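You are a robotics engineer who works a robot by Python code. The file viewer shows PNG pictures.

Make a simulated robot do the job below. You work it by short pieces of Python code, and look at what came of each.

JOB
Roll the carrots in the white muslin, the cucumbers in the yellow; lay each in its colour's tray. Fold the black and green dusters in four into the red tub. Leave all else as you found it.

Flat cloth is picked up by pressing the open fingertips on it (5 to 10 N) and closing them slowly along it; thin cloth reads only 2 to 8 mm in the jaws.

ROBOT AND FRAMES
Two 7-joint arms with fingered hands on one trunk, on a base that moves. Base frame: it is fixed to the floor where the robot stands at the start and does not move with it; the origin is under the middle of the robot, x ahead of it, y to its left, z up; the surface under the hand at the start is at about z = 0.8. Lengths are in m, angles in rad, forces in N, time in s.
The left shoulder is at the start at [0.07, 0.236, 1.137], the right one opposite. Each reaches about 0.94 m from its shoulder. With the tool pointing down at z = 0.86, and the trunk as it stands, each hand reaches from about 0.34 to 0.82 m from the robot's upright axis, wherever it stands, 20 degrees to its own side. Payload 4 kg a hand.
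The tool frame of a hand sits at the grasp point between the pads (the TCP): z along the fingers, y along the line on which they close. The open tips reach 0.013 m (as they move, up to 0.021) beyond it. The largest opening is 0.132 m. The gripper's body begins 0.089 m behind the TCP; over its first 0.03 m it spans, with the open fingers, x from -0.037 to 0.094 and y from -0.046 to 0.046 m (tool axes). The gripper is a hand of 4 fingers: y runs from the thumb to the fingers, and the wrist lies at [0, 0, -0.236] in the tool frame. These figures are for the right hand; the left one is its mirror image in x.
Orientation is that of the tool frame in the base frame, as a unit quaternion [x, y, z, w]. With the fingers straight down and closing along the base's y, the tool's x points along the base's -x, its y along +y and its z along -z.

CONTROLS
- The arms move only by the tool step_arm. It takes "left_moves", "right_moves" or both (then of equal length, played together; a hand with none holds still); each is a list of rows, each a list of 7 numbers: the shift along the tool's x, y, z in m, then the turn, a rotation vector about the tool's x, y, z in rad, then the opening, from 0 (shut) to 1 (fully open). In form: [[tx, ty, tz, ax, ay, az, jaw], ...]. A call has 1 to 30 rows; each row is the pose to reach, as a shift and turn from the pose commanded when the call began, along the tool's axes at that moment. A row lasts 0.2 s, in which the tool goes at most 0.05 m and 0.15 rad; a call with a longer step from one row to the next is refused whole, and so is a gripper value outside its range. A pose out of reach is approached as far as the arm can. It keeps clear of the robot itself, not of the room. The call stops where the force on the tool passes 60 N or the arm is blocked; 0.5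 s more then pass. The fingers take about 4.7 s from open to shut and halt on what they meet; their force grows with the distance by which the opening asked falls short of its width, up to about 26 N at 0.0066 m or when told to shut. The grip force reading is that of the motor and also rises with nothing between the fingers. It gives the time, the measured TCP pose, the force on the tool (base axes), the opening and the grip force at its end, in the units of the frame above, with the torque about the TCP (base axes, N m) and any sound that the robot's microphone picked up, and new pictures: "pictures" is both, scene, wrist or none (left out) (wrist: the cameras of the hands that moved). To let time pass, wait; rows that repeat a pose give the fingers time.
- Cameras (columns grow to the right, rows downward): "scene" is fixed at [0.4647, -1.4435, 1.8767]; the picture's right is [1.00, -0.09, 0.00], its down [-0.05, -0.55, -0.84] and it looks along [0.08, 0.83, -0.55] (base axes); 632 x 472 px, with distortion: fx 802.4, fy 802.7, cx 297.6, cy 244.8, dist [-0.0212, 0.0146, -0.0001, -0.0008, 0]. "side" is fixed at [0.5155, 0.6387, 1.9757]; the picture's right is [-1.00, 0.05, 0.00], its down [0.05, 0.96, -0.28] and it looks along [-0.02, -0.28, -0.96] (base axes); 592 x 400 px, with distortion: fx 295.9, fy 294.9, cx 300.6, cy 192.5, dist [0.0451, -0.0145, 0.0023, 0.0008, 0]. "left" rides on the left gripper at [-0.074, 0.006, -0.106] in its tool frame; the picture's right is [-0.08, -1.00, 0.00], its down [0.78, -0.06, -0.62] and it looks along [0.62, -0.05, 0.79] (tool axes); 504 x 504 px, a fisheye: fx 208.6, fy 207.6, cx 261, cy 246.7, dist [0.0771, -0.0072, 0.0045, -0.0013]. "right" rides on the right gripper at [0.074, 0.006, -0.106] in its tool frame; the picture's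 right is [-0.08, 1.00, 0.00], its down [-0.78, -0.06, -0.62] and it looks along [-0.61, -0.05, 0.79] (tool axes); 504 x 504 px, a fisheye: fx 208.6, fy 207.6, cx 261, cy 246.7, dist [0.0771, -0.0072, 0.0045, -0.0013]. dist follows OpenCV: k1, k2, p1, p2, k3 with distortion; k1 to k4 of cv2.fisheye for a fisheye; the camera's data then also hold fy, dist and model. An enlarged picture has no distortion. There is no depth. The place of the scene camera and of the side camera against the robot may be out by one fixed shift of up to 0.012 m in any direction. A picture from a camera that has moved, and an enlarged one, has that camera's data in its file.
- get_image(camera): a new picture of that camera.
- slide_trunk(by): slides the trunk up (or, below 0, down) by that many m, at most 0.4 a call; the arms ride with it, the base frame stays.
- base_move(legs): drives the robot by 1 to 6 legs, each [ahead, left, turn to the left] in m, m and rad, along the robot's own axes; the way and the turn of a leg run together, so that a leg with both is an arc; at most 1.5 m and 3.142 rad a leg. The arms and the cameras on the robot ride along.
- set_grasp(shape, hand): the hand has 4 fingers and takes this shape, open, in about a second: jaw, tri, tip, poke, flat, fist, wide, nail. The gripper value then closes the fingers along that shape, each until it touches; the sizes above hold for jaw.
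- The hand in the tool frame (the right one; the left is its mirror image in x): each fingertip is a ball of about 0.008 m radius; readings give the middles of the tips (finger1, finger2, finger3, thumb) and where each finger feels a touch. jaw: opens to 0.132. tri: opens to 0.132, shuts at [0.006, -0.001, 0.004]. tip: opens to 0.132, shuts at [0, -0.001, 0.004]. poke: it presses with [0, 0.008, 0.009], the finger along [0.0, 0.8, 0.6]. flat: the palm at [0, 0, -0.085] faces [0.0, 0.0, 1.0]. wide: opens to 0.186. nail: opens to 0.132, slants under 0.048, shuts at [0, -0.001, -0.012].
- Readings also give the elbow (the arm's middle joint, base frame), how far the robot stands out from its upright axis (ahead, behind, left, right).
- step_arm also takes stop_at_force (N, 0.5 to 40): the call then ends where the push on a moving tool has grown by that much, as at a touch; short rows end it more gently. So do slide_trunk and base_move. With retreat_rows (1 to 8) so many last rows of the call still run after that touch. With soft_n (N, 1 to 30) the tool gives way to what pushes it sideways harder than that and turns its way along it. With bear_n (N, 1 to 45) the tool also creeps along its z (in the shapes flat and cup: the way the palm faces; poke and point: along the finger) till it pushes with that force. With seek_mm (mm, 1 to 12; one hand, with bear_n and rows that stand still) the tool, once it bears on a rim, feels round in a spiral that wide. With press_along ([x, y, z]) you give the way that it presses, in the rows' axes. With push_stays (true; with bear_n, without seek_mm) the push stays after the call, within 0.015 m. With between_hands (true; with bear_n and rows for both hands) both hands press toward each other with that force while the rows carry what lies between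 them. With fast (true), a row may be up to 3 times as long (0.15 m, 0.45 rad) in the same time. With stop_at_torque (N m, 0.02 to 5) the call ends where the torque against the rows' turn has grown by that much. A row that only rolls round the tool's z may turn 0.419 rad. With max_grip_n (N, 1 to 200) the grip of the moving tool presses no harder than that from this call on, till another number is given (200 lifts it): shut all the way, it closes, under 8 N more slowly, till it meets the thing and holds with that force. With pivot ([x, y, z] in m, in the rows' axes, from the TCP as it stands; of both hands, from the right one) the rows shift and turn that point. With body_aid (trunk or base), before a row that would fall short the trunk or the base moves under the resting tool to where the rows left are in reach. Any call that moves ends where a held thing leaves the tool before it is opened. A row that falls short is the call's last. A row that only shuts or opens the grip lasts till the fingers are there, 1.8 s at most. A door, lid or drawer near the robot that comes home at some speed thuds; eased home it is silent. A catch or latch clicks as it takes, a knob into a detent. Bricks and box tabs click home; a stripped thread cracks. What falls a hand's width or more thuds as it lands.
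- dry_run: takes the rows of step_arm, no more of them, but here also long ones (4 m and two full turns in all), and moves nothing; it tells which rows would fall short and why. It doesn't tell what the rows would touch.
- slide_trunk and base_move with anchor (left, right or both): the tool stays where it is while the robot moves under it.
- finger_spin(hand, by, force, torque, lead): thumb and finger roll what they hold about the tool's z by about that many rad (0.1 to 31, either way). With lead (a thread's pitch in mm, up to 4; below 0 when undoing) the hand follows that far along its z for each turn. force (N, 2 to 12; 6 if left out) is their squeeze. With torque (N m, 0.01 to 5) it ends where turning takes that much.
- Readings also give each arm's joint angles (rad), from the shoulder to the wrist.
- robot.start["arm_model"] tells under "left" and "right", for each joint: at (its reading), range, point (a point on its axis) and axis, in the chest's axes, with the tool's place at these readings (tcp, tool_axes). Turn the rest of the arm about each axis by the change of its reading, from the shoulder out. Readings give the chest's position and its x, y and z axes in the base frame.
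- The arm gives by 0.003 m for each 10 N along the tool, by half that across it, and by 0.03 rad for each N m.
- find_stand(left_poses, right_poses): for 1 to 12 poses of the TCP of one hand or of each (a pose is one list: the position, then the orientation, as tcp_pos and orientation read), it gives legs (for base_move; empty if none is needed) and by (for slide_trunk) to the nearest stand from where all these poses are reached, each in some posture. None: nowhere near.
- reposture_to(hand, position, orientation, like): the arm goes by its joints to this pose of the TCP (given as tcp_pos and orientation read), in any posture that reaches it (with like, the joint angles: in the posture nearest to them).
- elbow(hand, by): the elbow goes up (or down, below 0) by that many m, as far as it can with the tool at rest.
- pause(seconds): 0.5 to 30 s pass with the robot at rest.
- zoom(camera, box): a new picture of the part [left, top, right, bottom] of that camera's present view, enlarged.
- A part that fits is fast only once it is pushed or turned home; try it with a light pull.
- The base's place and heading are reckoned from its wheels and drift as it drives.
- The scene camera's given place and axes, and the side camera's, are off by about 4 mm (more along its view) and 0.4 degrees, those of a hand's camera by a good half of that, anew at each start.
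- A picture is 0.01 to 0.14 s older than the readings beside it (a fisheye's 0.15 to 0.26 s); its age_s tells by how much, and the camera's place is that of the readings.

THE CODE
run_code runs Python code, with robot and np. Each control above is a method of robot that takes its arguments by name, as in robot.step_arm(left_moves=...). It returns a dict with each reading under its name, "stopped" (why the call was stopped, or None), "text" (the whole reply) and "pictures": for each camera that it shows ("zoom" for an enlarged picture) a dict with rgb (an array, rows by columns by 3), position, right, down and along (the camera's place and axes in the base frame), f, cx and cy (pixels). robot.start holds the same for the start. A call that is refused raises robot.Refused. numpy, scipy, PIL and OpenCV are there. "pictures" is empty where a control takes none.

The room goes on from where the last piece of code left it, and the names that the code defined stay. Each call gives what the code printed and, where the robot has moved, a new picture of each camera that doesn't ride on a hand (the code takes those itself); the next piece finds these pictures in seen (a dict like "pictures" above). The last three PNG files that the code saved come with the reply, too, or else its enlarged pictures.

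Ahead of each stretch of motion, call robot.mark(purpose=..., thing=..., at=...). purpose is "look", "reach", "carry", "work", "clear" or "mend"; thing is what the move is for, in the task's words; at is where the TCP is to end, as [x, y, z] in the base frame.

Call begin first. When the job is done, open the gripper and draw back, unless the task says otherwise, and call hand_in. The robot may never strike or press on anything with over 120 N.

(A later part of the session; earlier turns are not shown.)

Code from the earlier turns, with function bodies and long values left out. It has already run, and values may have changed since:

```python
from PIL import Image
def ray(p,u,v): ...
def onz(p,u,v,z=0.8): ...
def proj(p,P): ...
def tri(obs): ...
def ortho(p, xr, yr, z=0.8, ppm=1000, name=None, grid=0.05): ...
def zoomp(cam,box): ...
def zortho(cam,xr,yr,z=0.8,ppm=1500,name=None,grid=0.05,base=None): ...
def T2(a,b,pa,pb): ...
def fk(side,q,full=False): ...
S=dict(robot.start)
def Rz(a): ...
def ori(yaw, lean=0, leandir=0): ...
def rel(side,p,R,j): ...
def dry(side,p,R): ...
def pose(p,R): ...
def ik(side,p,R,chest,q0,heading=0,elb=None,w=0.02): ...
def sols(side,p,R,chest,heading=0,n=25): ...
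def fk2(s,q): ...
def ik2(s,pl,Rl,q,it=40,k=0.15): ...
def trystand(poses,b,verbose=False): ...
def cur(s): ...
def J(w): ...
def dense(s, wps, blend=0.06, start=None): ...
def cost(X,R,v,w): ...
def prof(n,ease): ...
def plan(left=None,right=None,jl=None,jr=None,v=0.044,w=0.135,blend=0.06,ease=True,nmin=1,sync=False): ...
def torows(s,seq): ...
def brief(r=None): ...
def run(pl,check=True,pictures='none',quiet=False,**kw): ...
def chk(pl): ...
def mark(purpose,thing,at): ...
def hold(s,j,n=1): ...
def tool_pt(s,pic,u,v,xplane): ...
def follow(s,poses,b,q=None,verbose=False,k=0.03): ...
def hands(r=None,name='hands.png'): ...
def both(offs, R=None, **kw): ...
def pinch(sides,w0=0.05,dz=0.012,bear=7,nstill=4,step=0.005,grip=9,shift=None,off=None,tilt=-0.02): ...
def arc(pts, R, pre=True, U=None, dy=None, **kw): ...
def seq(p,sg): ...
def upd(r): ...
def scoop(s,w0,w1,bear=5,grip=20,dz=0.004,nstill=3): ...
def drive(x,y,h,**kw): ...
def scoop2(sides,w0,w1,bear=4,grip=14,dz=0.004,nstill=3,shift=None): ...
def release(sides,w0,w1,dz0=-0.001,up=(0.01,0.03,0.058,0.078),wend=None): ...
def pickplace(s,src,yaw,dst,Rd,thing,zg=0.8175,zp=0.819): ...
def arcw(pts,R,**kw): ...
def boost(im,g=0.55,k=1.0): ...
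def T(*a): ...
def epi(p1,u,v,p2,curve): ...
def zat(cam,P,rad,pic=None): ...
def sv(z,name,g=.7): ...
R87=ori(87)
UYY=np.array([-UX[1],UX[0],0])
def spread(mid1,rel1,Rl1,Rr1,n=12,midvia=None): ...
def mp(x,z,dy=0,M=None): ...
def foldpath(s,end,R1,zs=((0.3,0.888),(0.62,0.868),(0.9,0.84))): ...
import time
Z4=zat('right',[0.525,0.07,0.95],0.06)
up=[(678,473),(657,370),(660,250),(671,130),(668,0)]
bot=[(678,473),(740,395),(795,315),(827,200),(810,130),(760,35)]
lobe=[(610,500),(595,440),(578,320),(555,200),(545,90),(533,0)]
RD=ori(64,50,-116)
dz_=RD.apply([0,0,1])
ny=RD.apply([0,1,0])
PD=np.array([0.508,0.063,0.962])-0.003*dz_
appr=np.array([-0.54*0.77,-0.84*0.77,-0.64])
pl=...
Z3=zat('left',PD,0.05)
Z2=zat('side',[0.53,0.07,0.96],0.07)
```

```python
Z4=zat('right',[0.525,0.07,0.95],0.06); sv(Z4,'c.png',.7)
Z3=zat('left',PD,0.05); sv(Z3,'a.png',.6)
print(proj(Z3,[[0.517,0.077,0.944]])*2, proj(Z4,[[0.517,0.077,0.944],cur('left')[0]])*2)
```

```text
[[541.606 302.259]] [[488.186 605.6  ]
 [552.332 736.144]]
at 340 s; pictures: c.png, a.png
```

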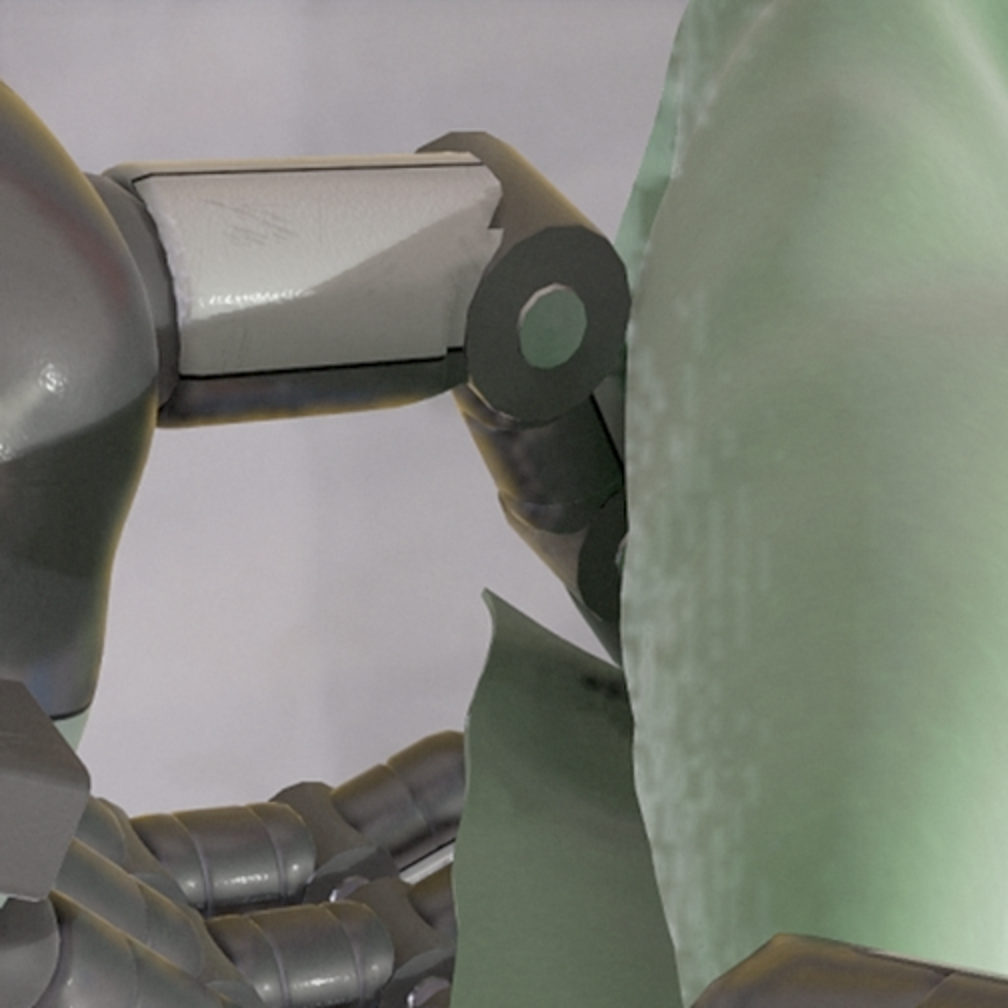

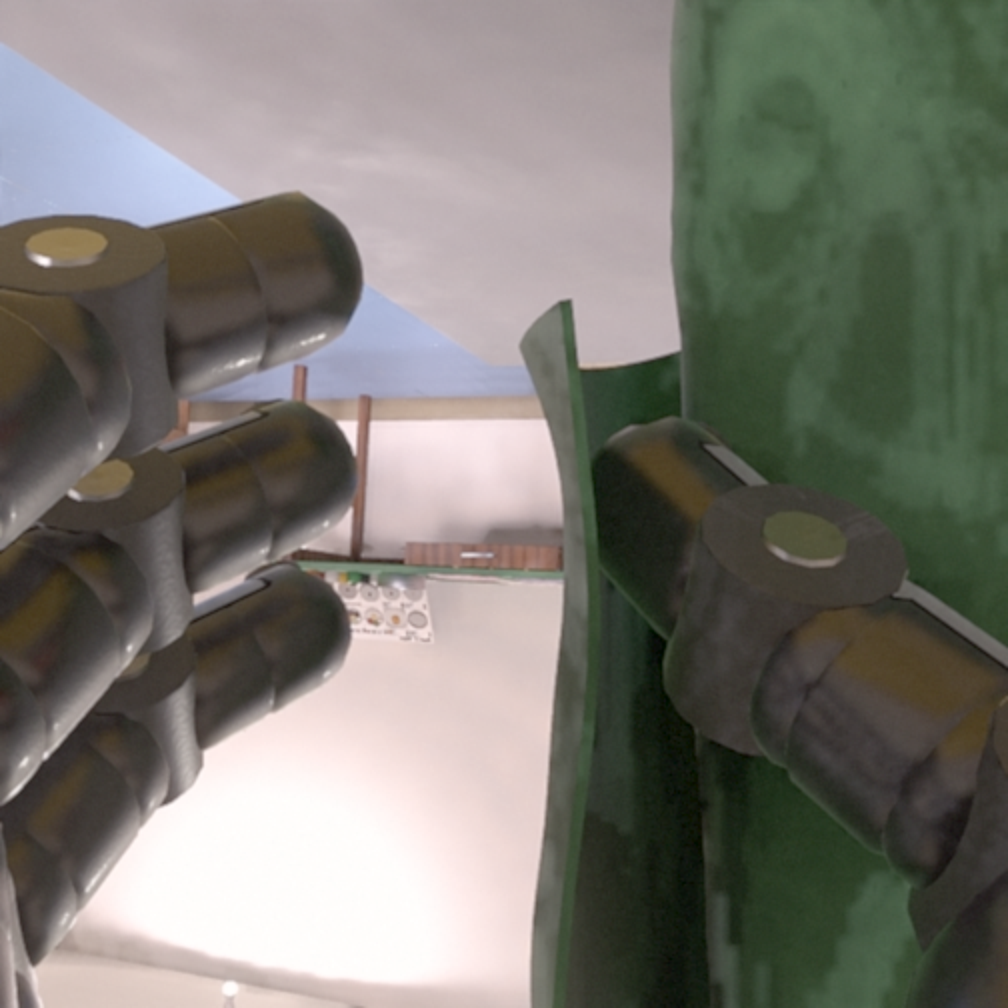

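```python
p,R=cur('left'); hd=np.array([-0.54,-0.84,0]); tg=p+0.004*hd-0.004*ny
pl={'left':[(p+(tg-p)*f,R,J(w)) for f,w in[(0.4,0.019),(0.8,0.014),(1,0.009),(1,0.004)]]+[(tg,R,0.0)]}
r=run(pl,max_grip_n=9); print(S['left_fingertips'])
Z3=zat('left',PD,0.05); sv(Z3,'a.png',.6)
print(np.linalg.norm(cur('left')[0]-cur('right')[0]))
```

```text
t 341.4 stopped None base [0.1024, 0.1171, -0.05] chest z 1.3475
  left [0.5068, 0.0615, 0.9637] F [0.5, 0.7, 0.0] open 0.0065 grip 8.7 elb [0.4838, 0.517, 1.278] q [1.36, 0.635, -1.833, 1.822, -0.63, 0.377, -0.775]
  right [0.53, 0.0349, 1.1899] F [0.0, -0.4, -0.2] open 0.0021 grip 8.5 elb [0.394, -0.2189, 1.588] q [2.405, 0.333, -2.039, 2.065, -1.054, 0.607, -1.644]
[[-0.0226, 0.0051, 0.0026], [-0.0003, 0.0091, 0.0037], [0.023, 0.0075, 0.0037], [0.0004, -0.0083, 0.0007]]
0.22893719662824558
at 342 s; pictures: scene, side, a.png
```

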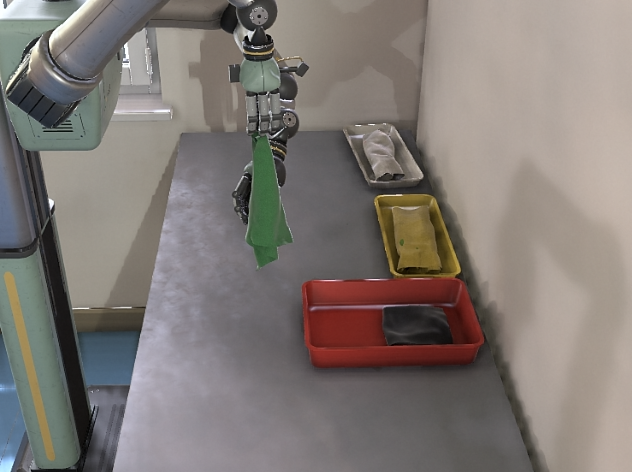

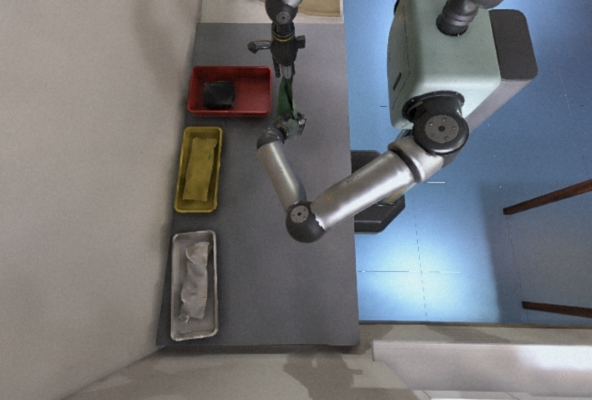

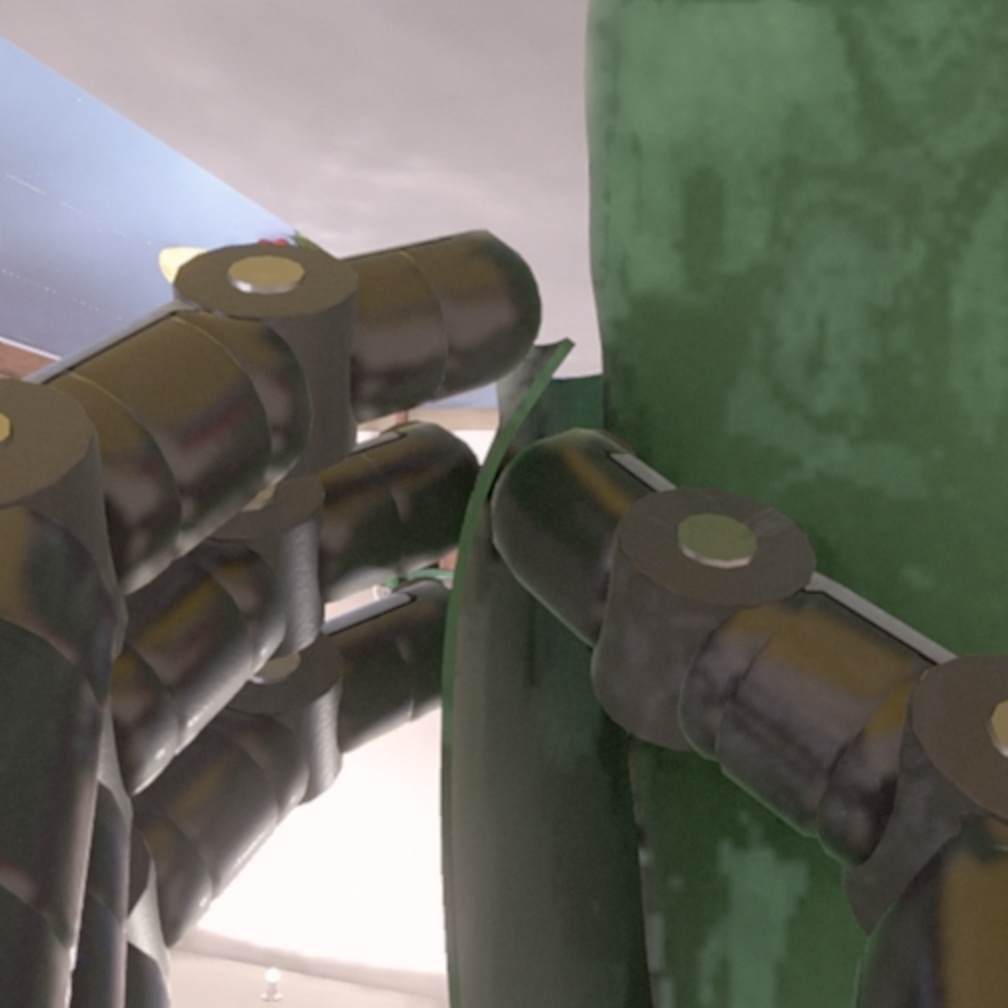

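```python
RR=ori(100)
L,Rw=spread((0.53,0.175,1.11),UYY*0.222+np.array([0,0,0.008]),R87,RR,midvia=(0.01,0,0.015))
mark('work','green duster: spread it by two corners',list(L[-1][0]))
pl=plan(left=L,right=Rw,sync=True,v=0.03,blend=0.01); print(len(pl['left']))
r=run(pl); print(S['right_fingertips'])
time.sleep(1.5)
H=hands()
Z1=zat('scene',[0.53,0.17,1.0],0.2); sv(Z1,'a.png',.8)
Z2=zat('side',[0.53,0.17,1.0],0.22); sv(Z2,'b.png',.7)
```

```text
13
t 344.9 stopped None base [0.1024, 0.1171, -0.05] chest z 1.3468
  left [0.5356, 0.2865, 1.1137] F [-0.1, 0.2, 0.4] open 0.0013 grip 9.0 elb [0.4339, 0.5478, 1.4921] q [2.166, 0.73, -2.011, 2.239, -1.285, 0.319, -0.105]
  right [0.5246, 0.0652, 1.1058] F [-0.5, 0.0, -0.1] open 0.0019 grip 8.9 elb [0.4551, -0.1999, 1.518] q [2.128, 0.271, -1.953, 2.056, -1.126, 0.368, -0.03]
[[0.0232, 0.0036, 0.0033], [-0.0002, 0.0103, 0.0059], [-0.0233, 0.0043, 0.0032], [0.0004, -0.0065, 0.0013]]
at 347 s; pictures: scene, side, hands.png, a.png, b.png
```

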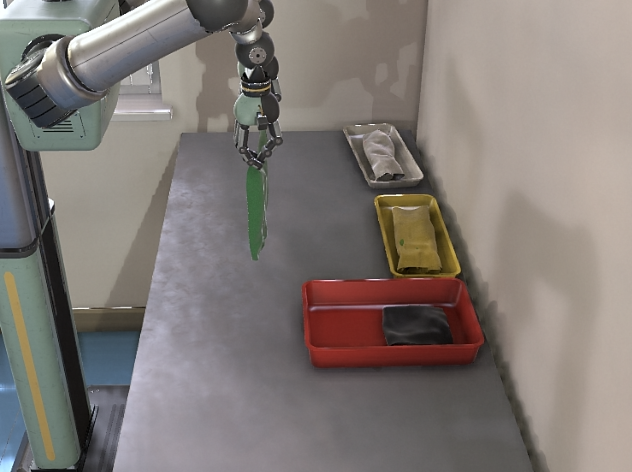

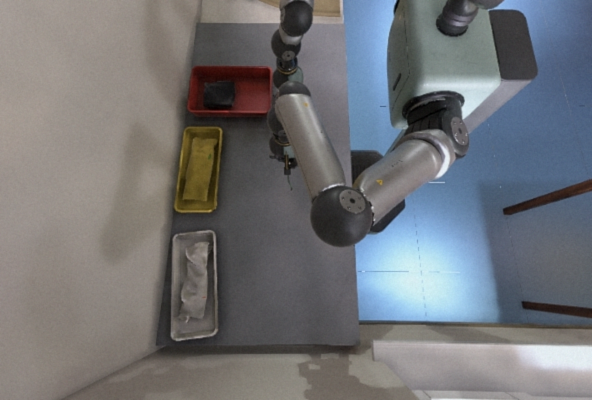

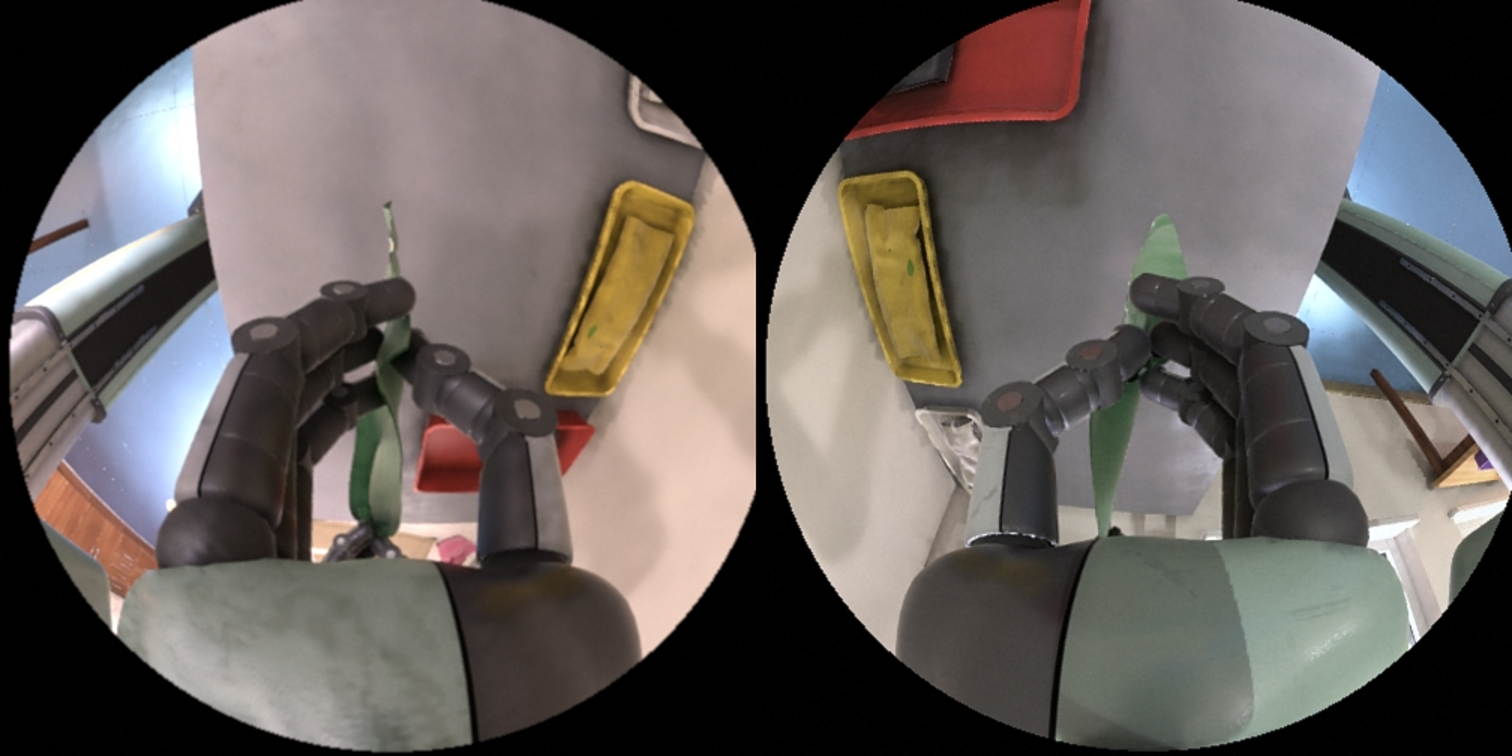

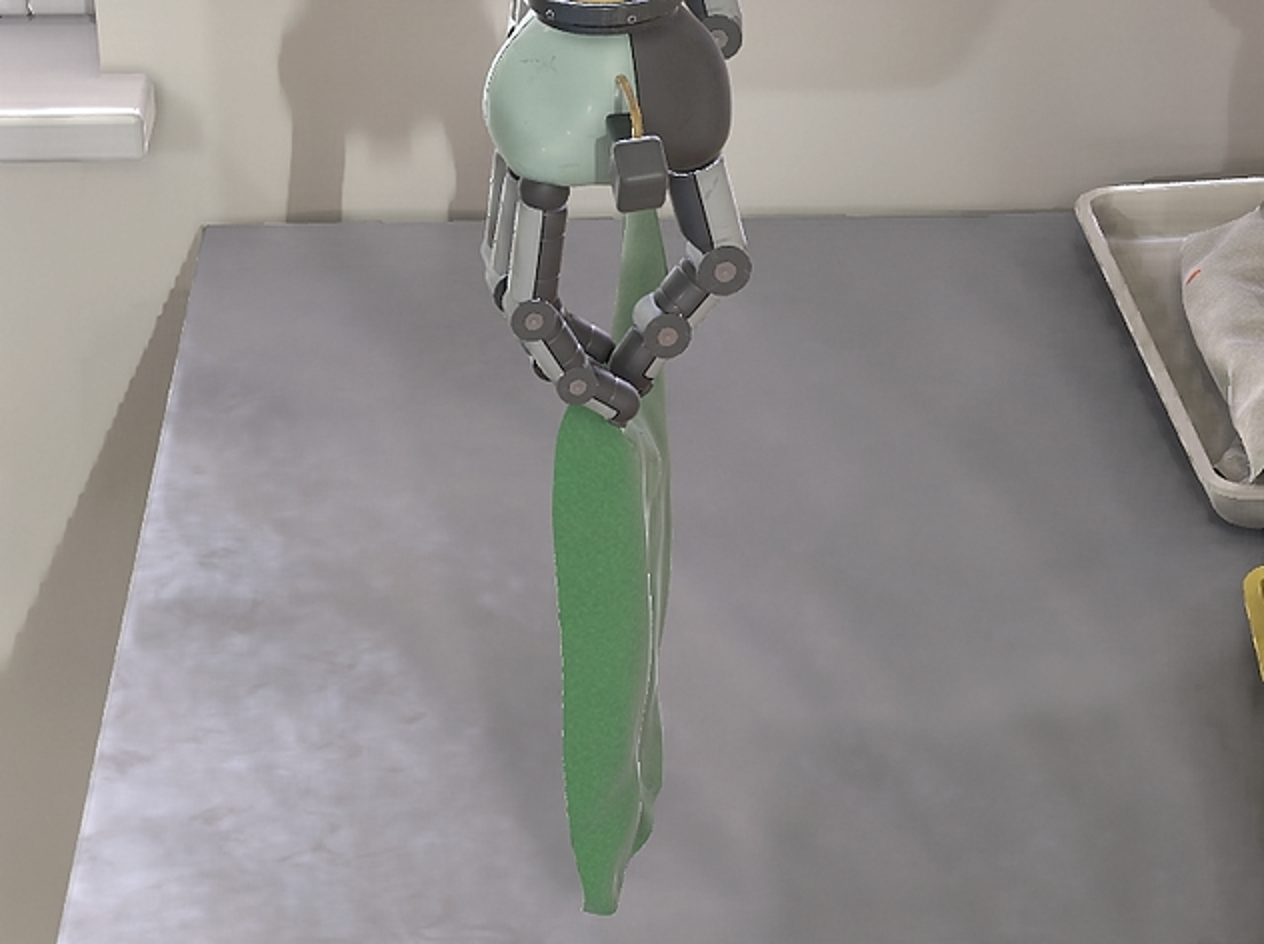

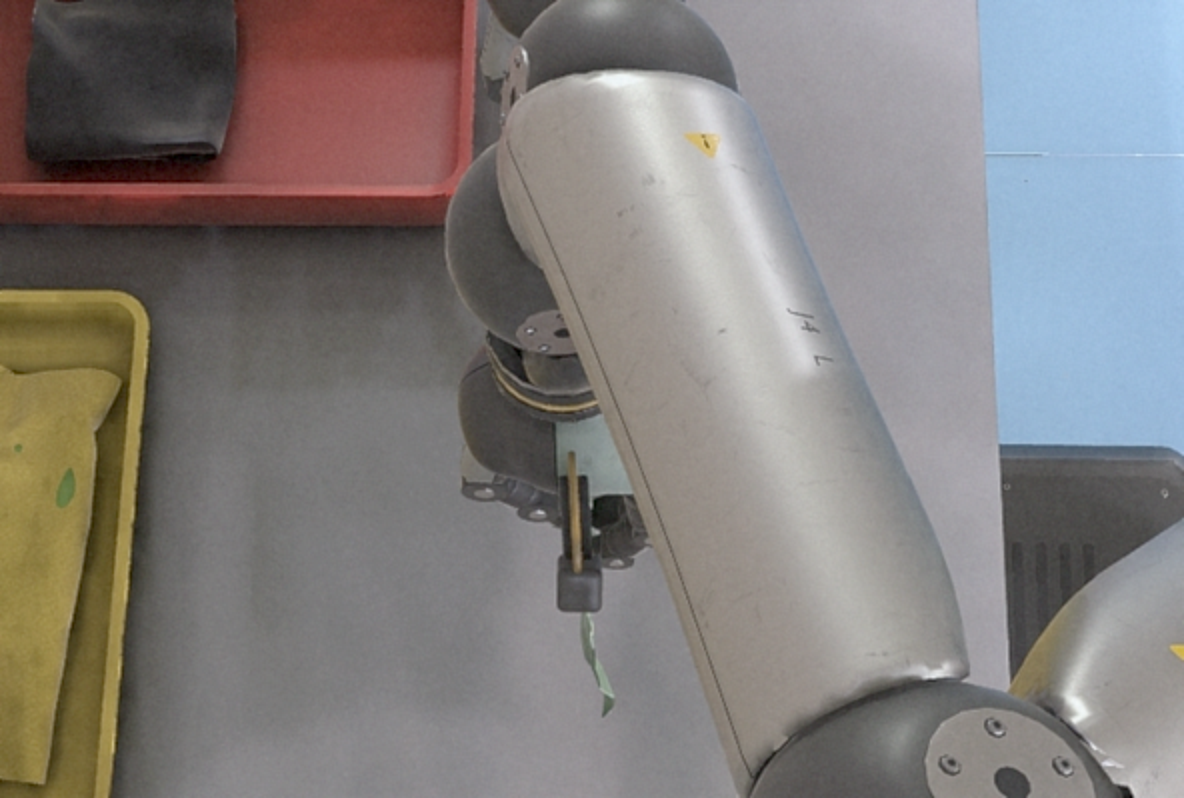

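```python
Z1=zat('scene',[0.52,0.05,0.98],0.14); sv(Z1,'a.png',.8)
Z4=zat('right',[0.515,0.05,1.0],0.06); sv(Z4,'b.png',.8)
Z3=zat('left',[0.52,0.08,1.03],0.1); sv(Z3,'c.png',.7)
print(tri([(Z2,604/2,716/2),(H['left'],386/1.5,203/1.5)]))
```

```text
(array([0.532, 0.313, 0.879]), [0.0028462218946279784, 0.0028462218946279363])
at 347 s; pictures: a.png, b.png, c.png
```

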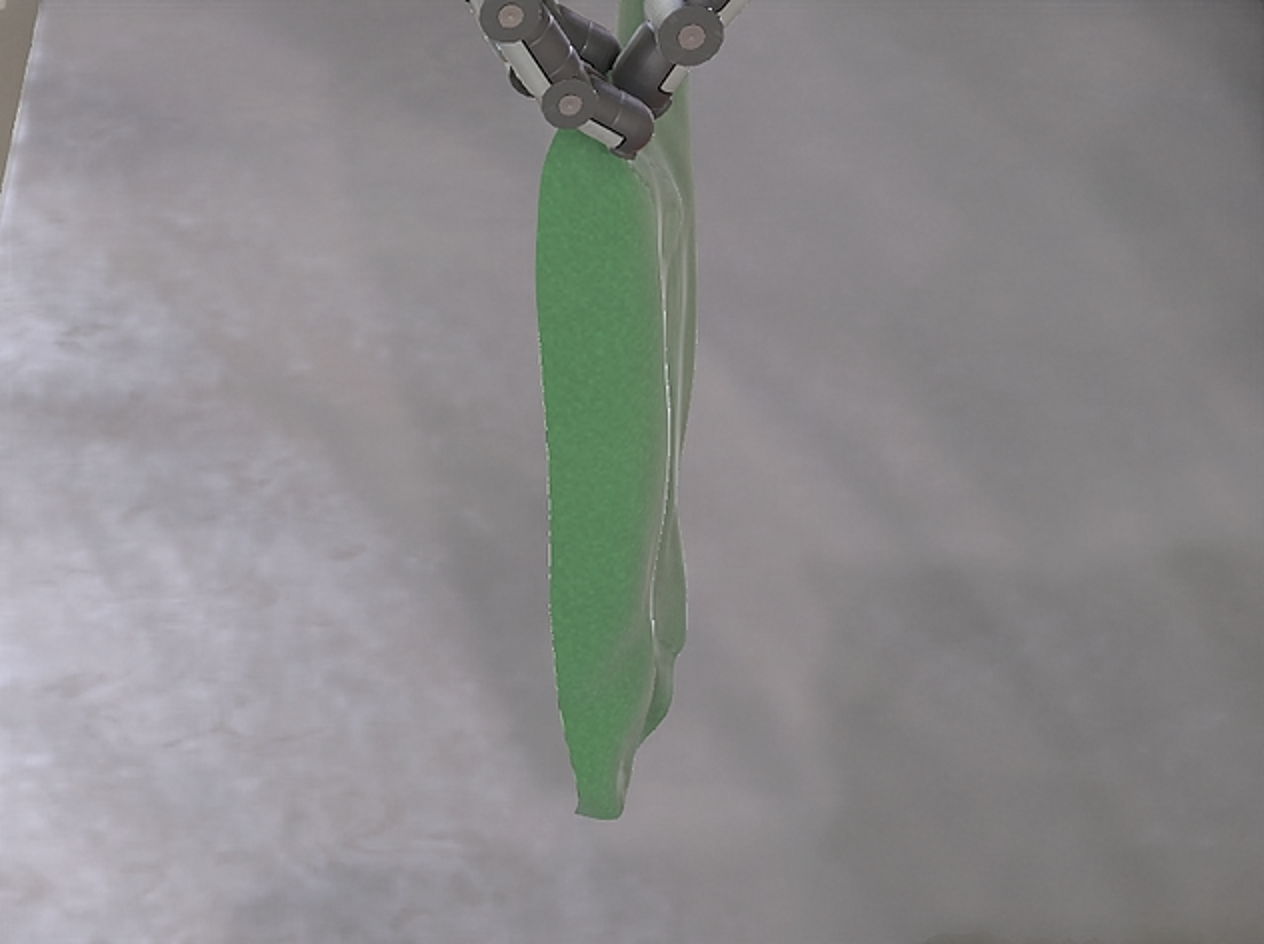

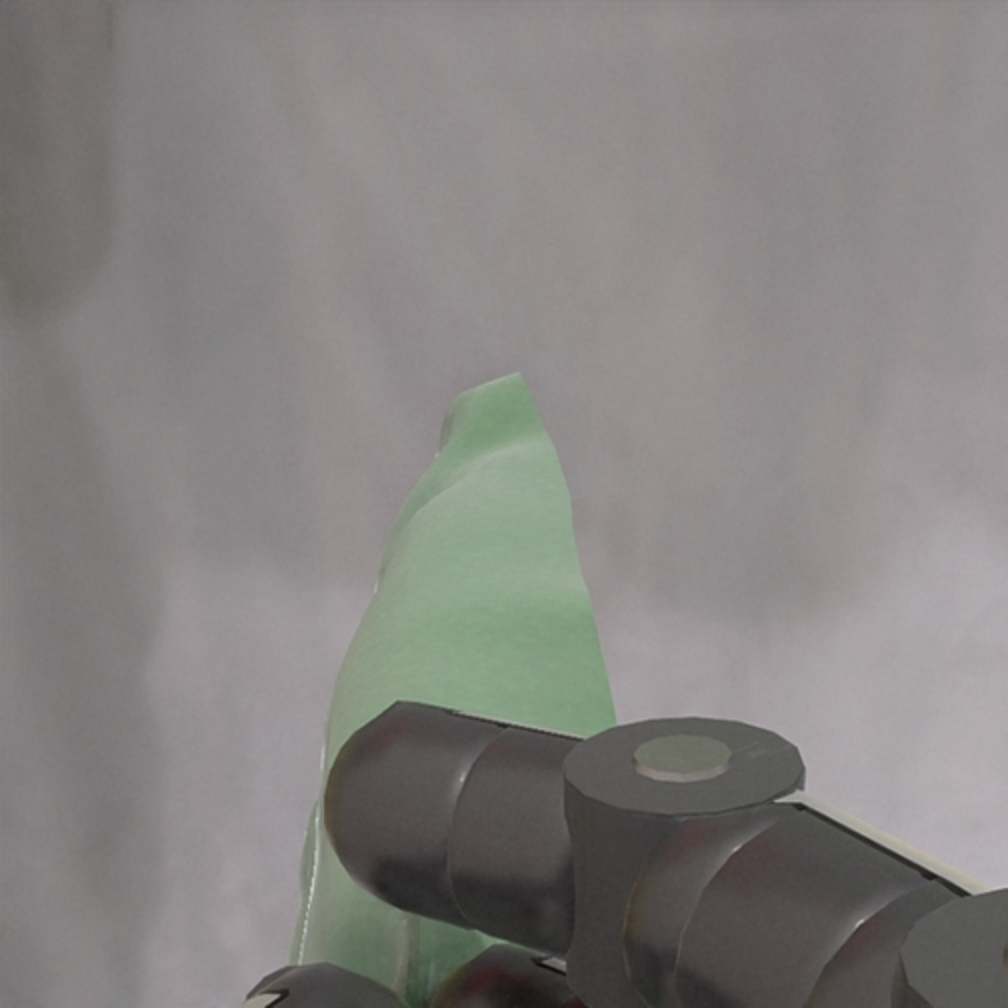

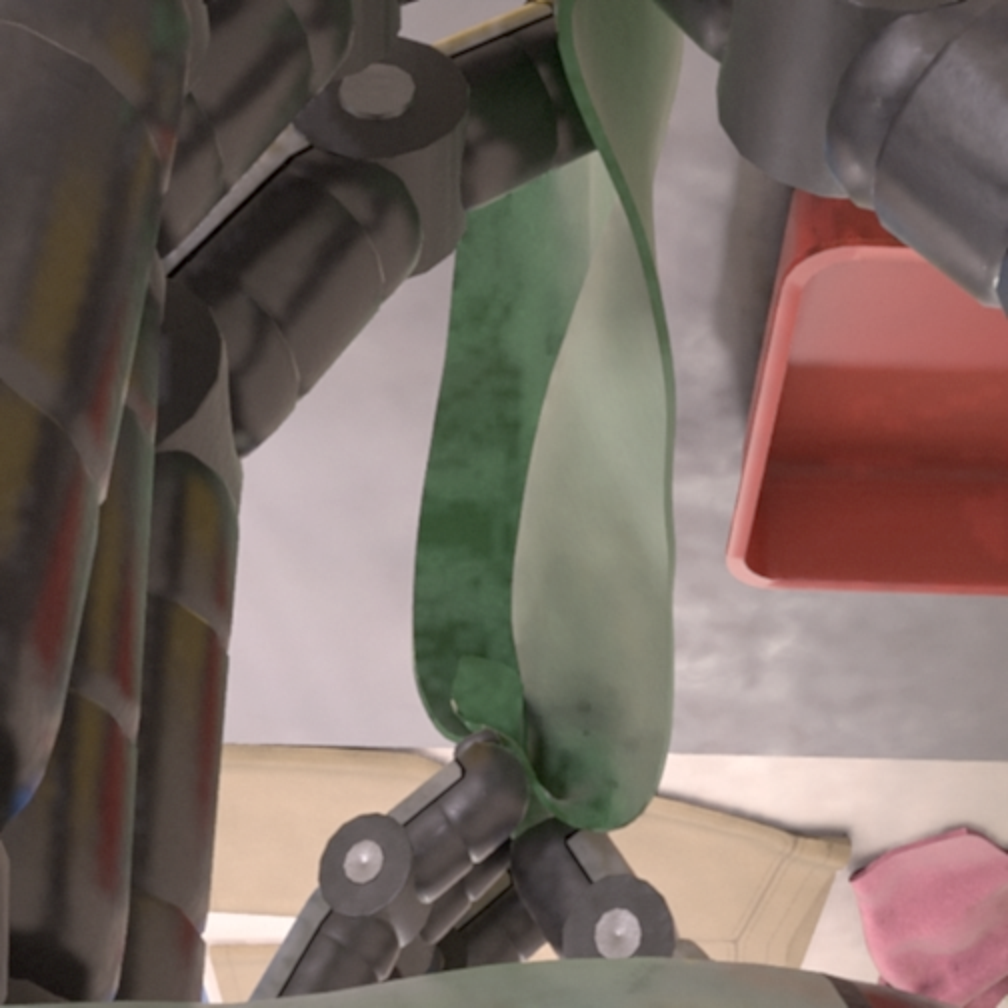

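```python
cr=T((Z1,577,812),(Z4,520,373)); print(cr)
M0=(cur('left')[0]+cur('right')[0])/2
zl=cur('left')[0][2]-0.879; zr=cur('right')[0][2]-cr[0][2]; print('hang',zl,zr)
dzz=(zl-zr)
RR=ori(132)
pts=[(0.522,1.09),(0.515,1.055),(0.53,1.025),(0.62,0.968),(0.705,0.895)]
hw=[0.113,0.115,0.115,0.115,0.115]; Rs=[ori(118),RR,RR,RR,RR]
L=[(np.array(mp(x,z+dzz/2))+UYY*h,R87) for (x,z),h in zip(pts,hw)]
Rw=[(np.array(mp(x,z-dzz/2))-UYY*h,R) for (x,z),h,R in zip(pts,hw,Rs)]
print(np.array([l[0] for l in L]),np.array([l[0] for l in Rw]))
```

```text
(array([0.502, 0.05 , 0.86 ]), [0.0029783045632432114, 0.0029783045632432582])
hang 0.2346999999999999 0.24570249874747696
[[0.528 0.289 1.084]
 [0.521 0.291 1.049]
 [0.536 0.291 1.019]
 [0.626 0.286 0.962]
 [0.711 0.282 0.889]] [[0.516 0.063 1.096]
 [0.509 0.062 1.061]
 [0.524 0.061 1.031]
 [0.614 0.056 0.974]
 [0.699 0.052 0.901]]
at 347 s; pictures: none, as the robot has not moved
```

```python
dzz=-0.008
L=[(np.array(mp(x,z+dzz/2))+UYY*h,R87) for (x,z),h in zip(pts,hw)]
Rw=[(np.array(mp(x,z-dzz/2))-UYY*h,R) for (x,z),h,R in zip(pts,hw,Rs)]
mark('work','green duster: lay out its lower half',list(mp(0.705,0.895)))
pl=plan(left=L,right=Rw,sync=True,v=0.028,w=0.12,blend=0.03); print(len(pl['left']))
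r=run(pl,pictures='wrist')
H=hands(r)
Z1=zat('scene',[0.62,0.15,0.83],0.16); sv(Z1,'a.png',.8)
a=ortho(H['left'],(0.42,0.78),(0.15,0.40),0.802,1800); b=ortho(H['right'],(0.42,0.78),(-0.08,0.15),0.802,1800)
Image.fromarray(boost(np.hstack([a,b]),.8)).save('b.png')
```

```text
15
t 350.1 stopped None base [0.1024, 0.1171, -0.05] chest z 1.3472
  left [0.7105, 0.2799, 0.8902] F [0.0, 0.2, 0.3] open 0.0 grip 9.0 elb [0.523, 0.4422, 1.353] q [1.642, 0.391, -2.21, 1.34, -0.986, 0.199, -0.585]
  right [0.6988, 0.0516, 0.899] F [-0.4, 0.1, -0.3] open 0.0019 grip 8.8 elb [0.5101, -0.1238, 1.3561] q [1.651, 0.031, -2.241, 1.189, -0.955, 0.309, -1.126]
at 350 s; pictures: scene, side, hands.png, a.png, b.png
```

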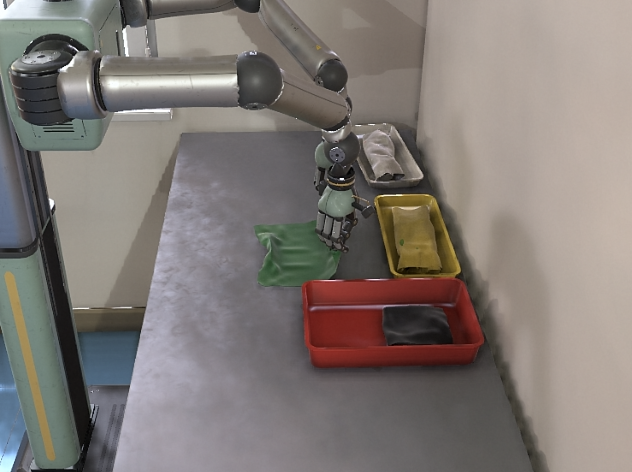

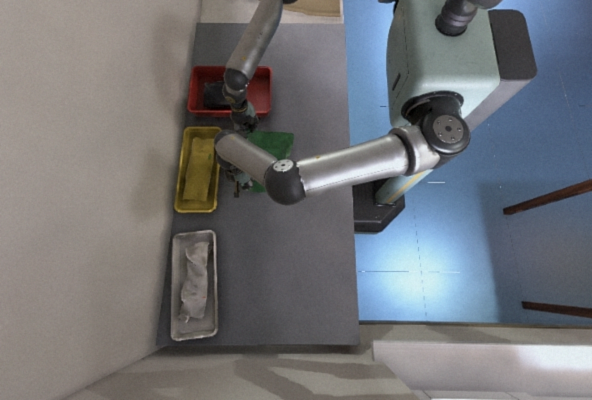

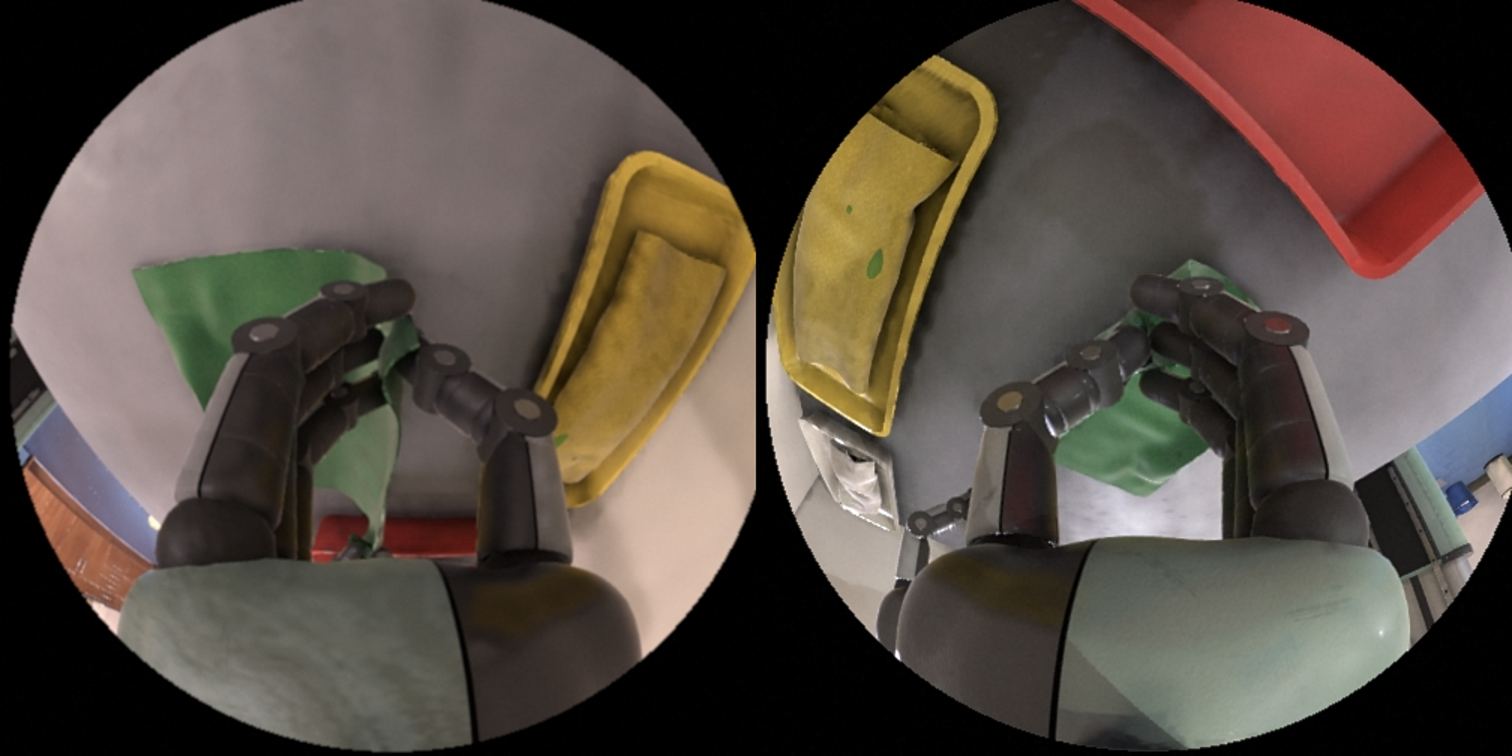

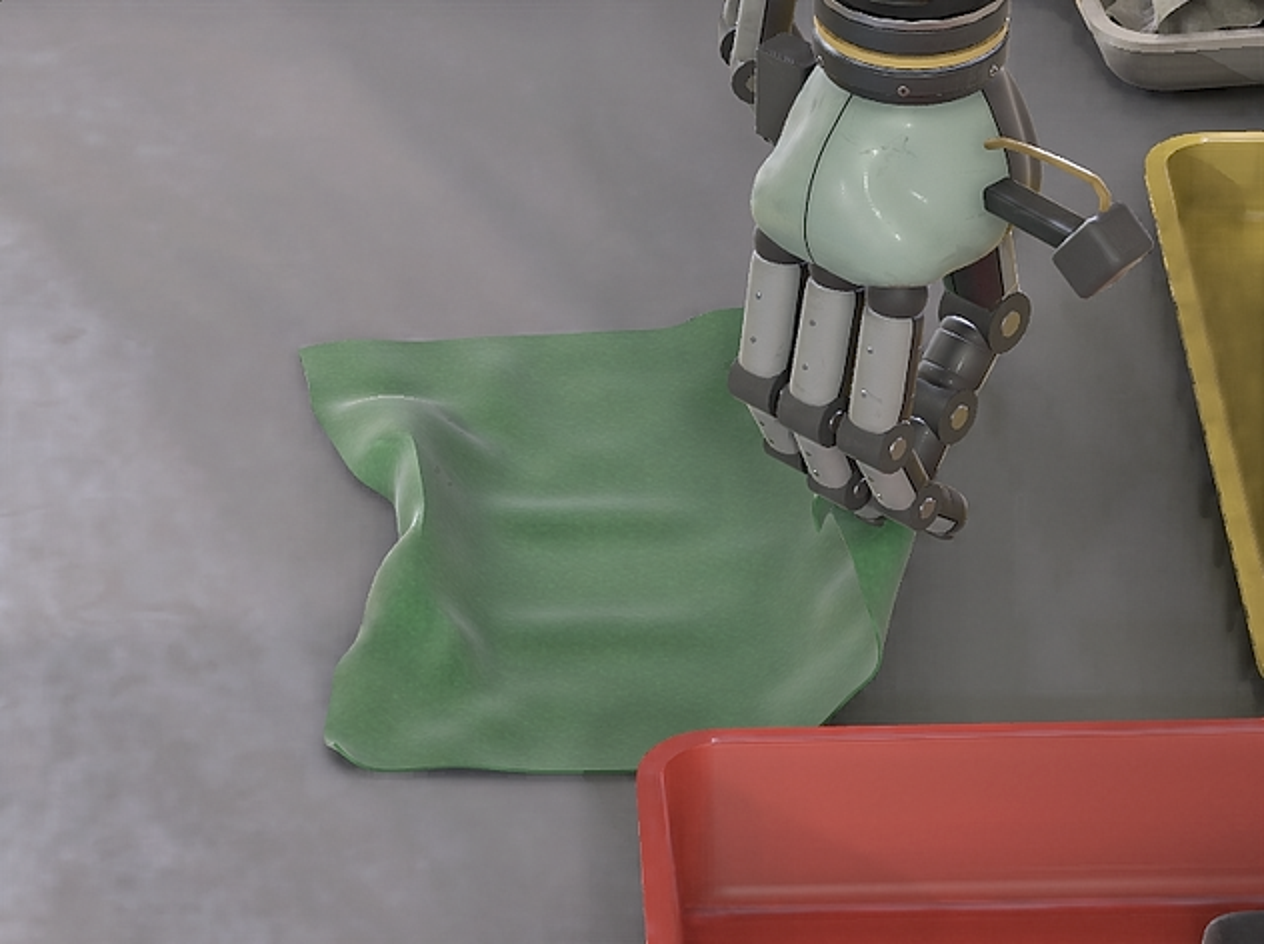

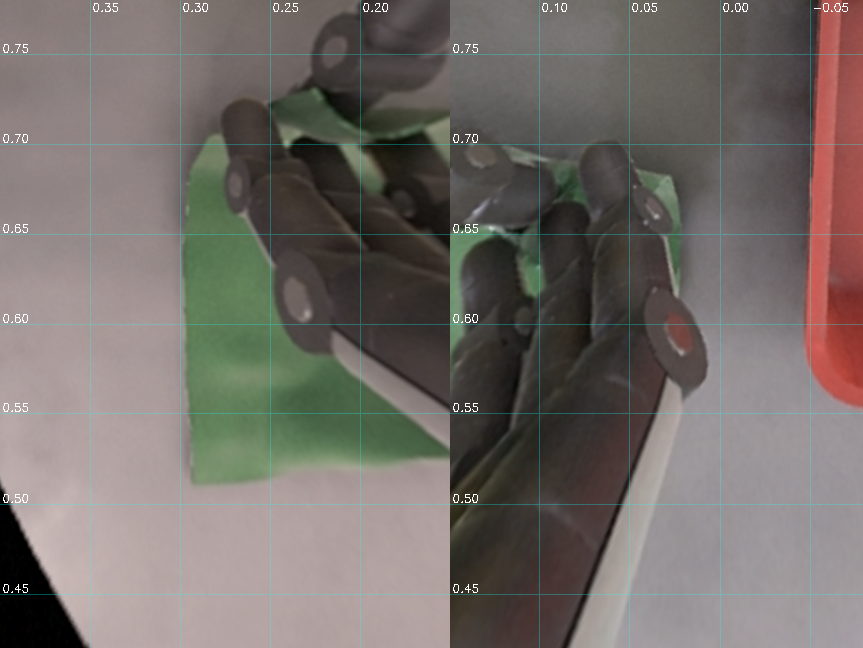

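```python
Z1=zat('scene',[0.55,0.12,0.81],0.075); sv(Z1,'a.png',.8)
Z5=zat('scene',[0.69,0.05,0.865],0.05); sv(Z5,'b.png',.8)
Z3=zat('left',cur('left')[0],0.05); Z4=zat('right',cur('right')[0]+[0,0,-0.02],0.06)
Image.fromarray(boost(np.hstack([Z3['rgb'],Z4['rgb']]),.7)).resize((1764,882),Image.BICUBIC).save('c.png')
```

```text
at 350 s; pictures: a.png, b.png, c.png
```

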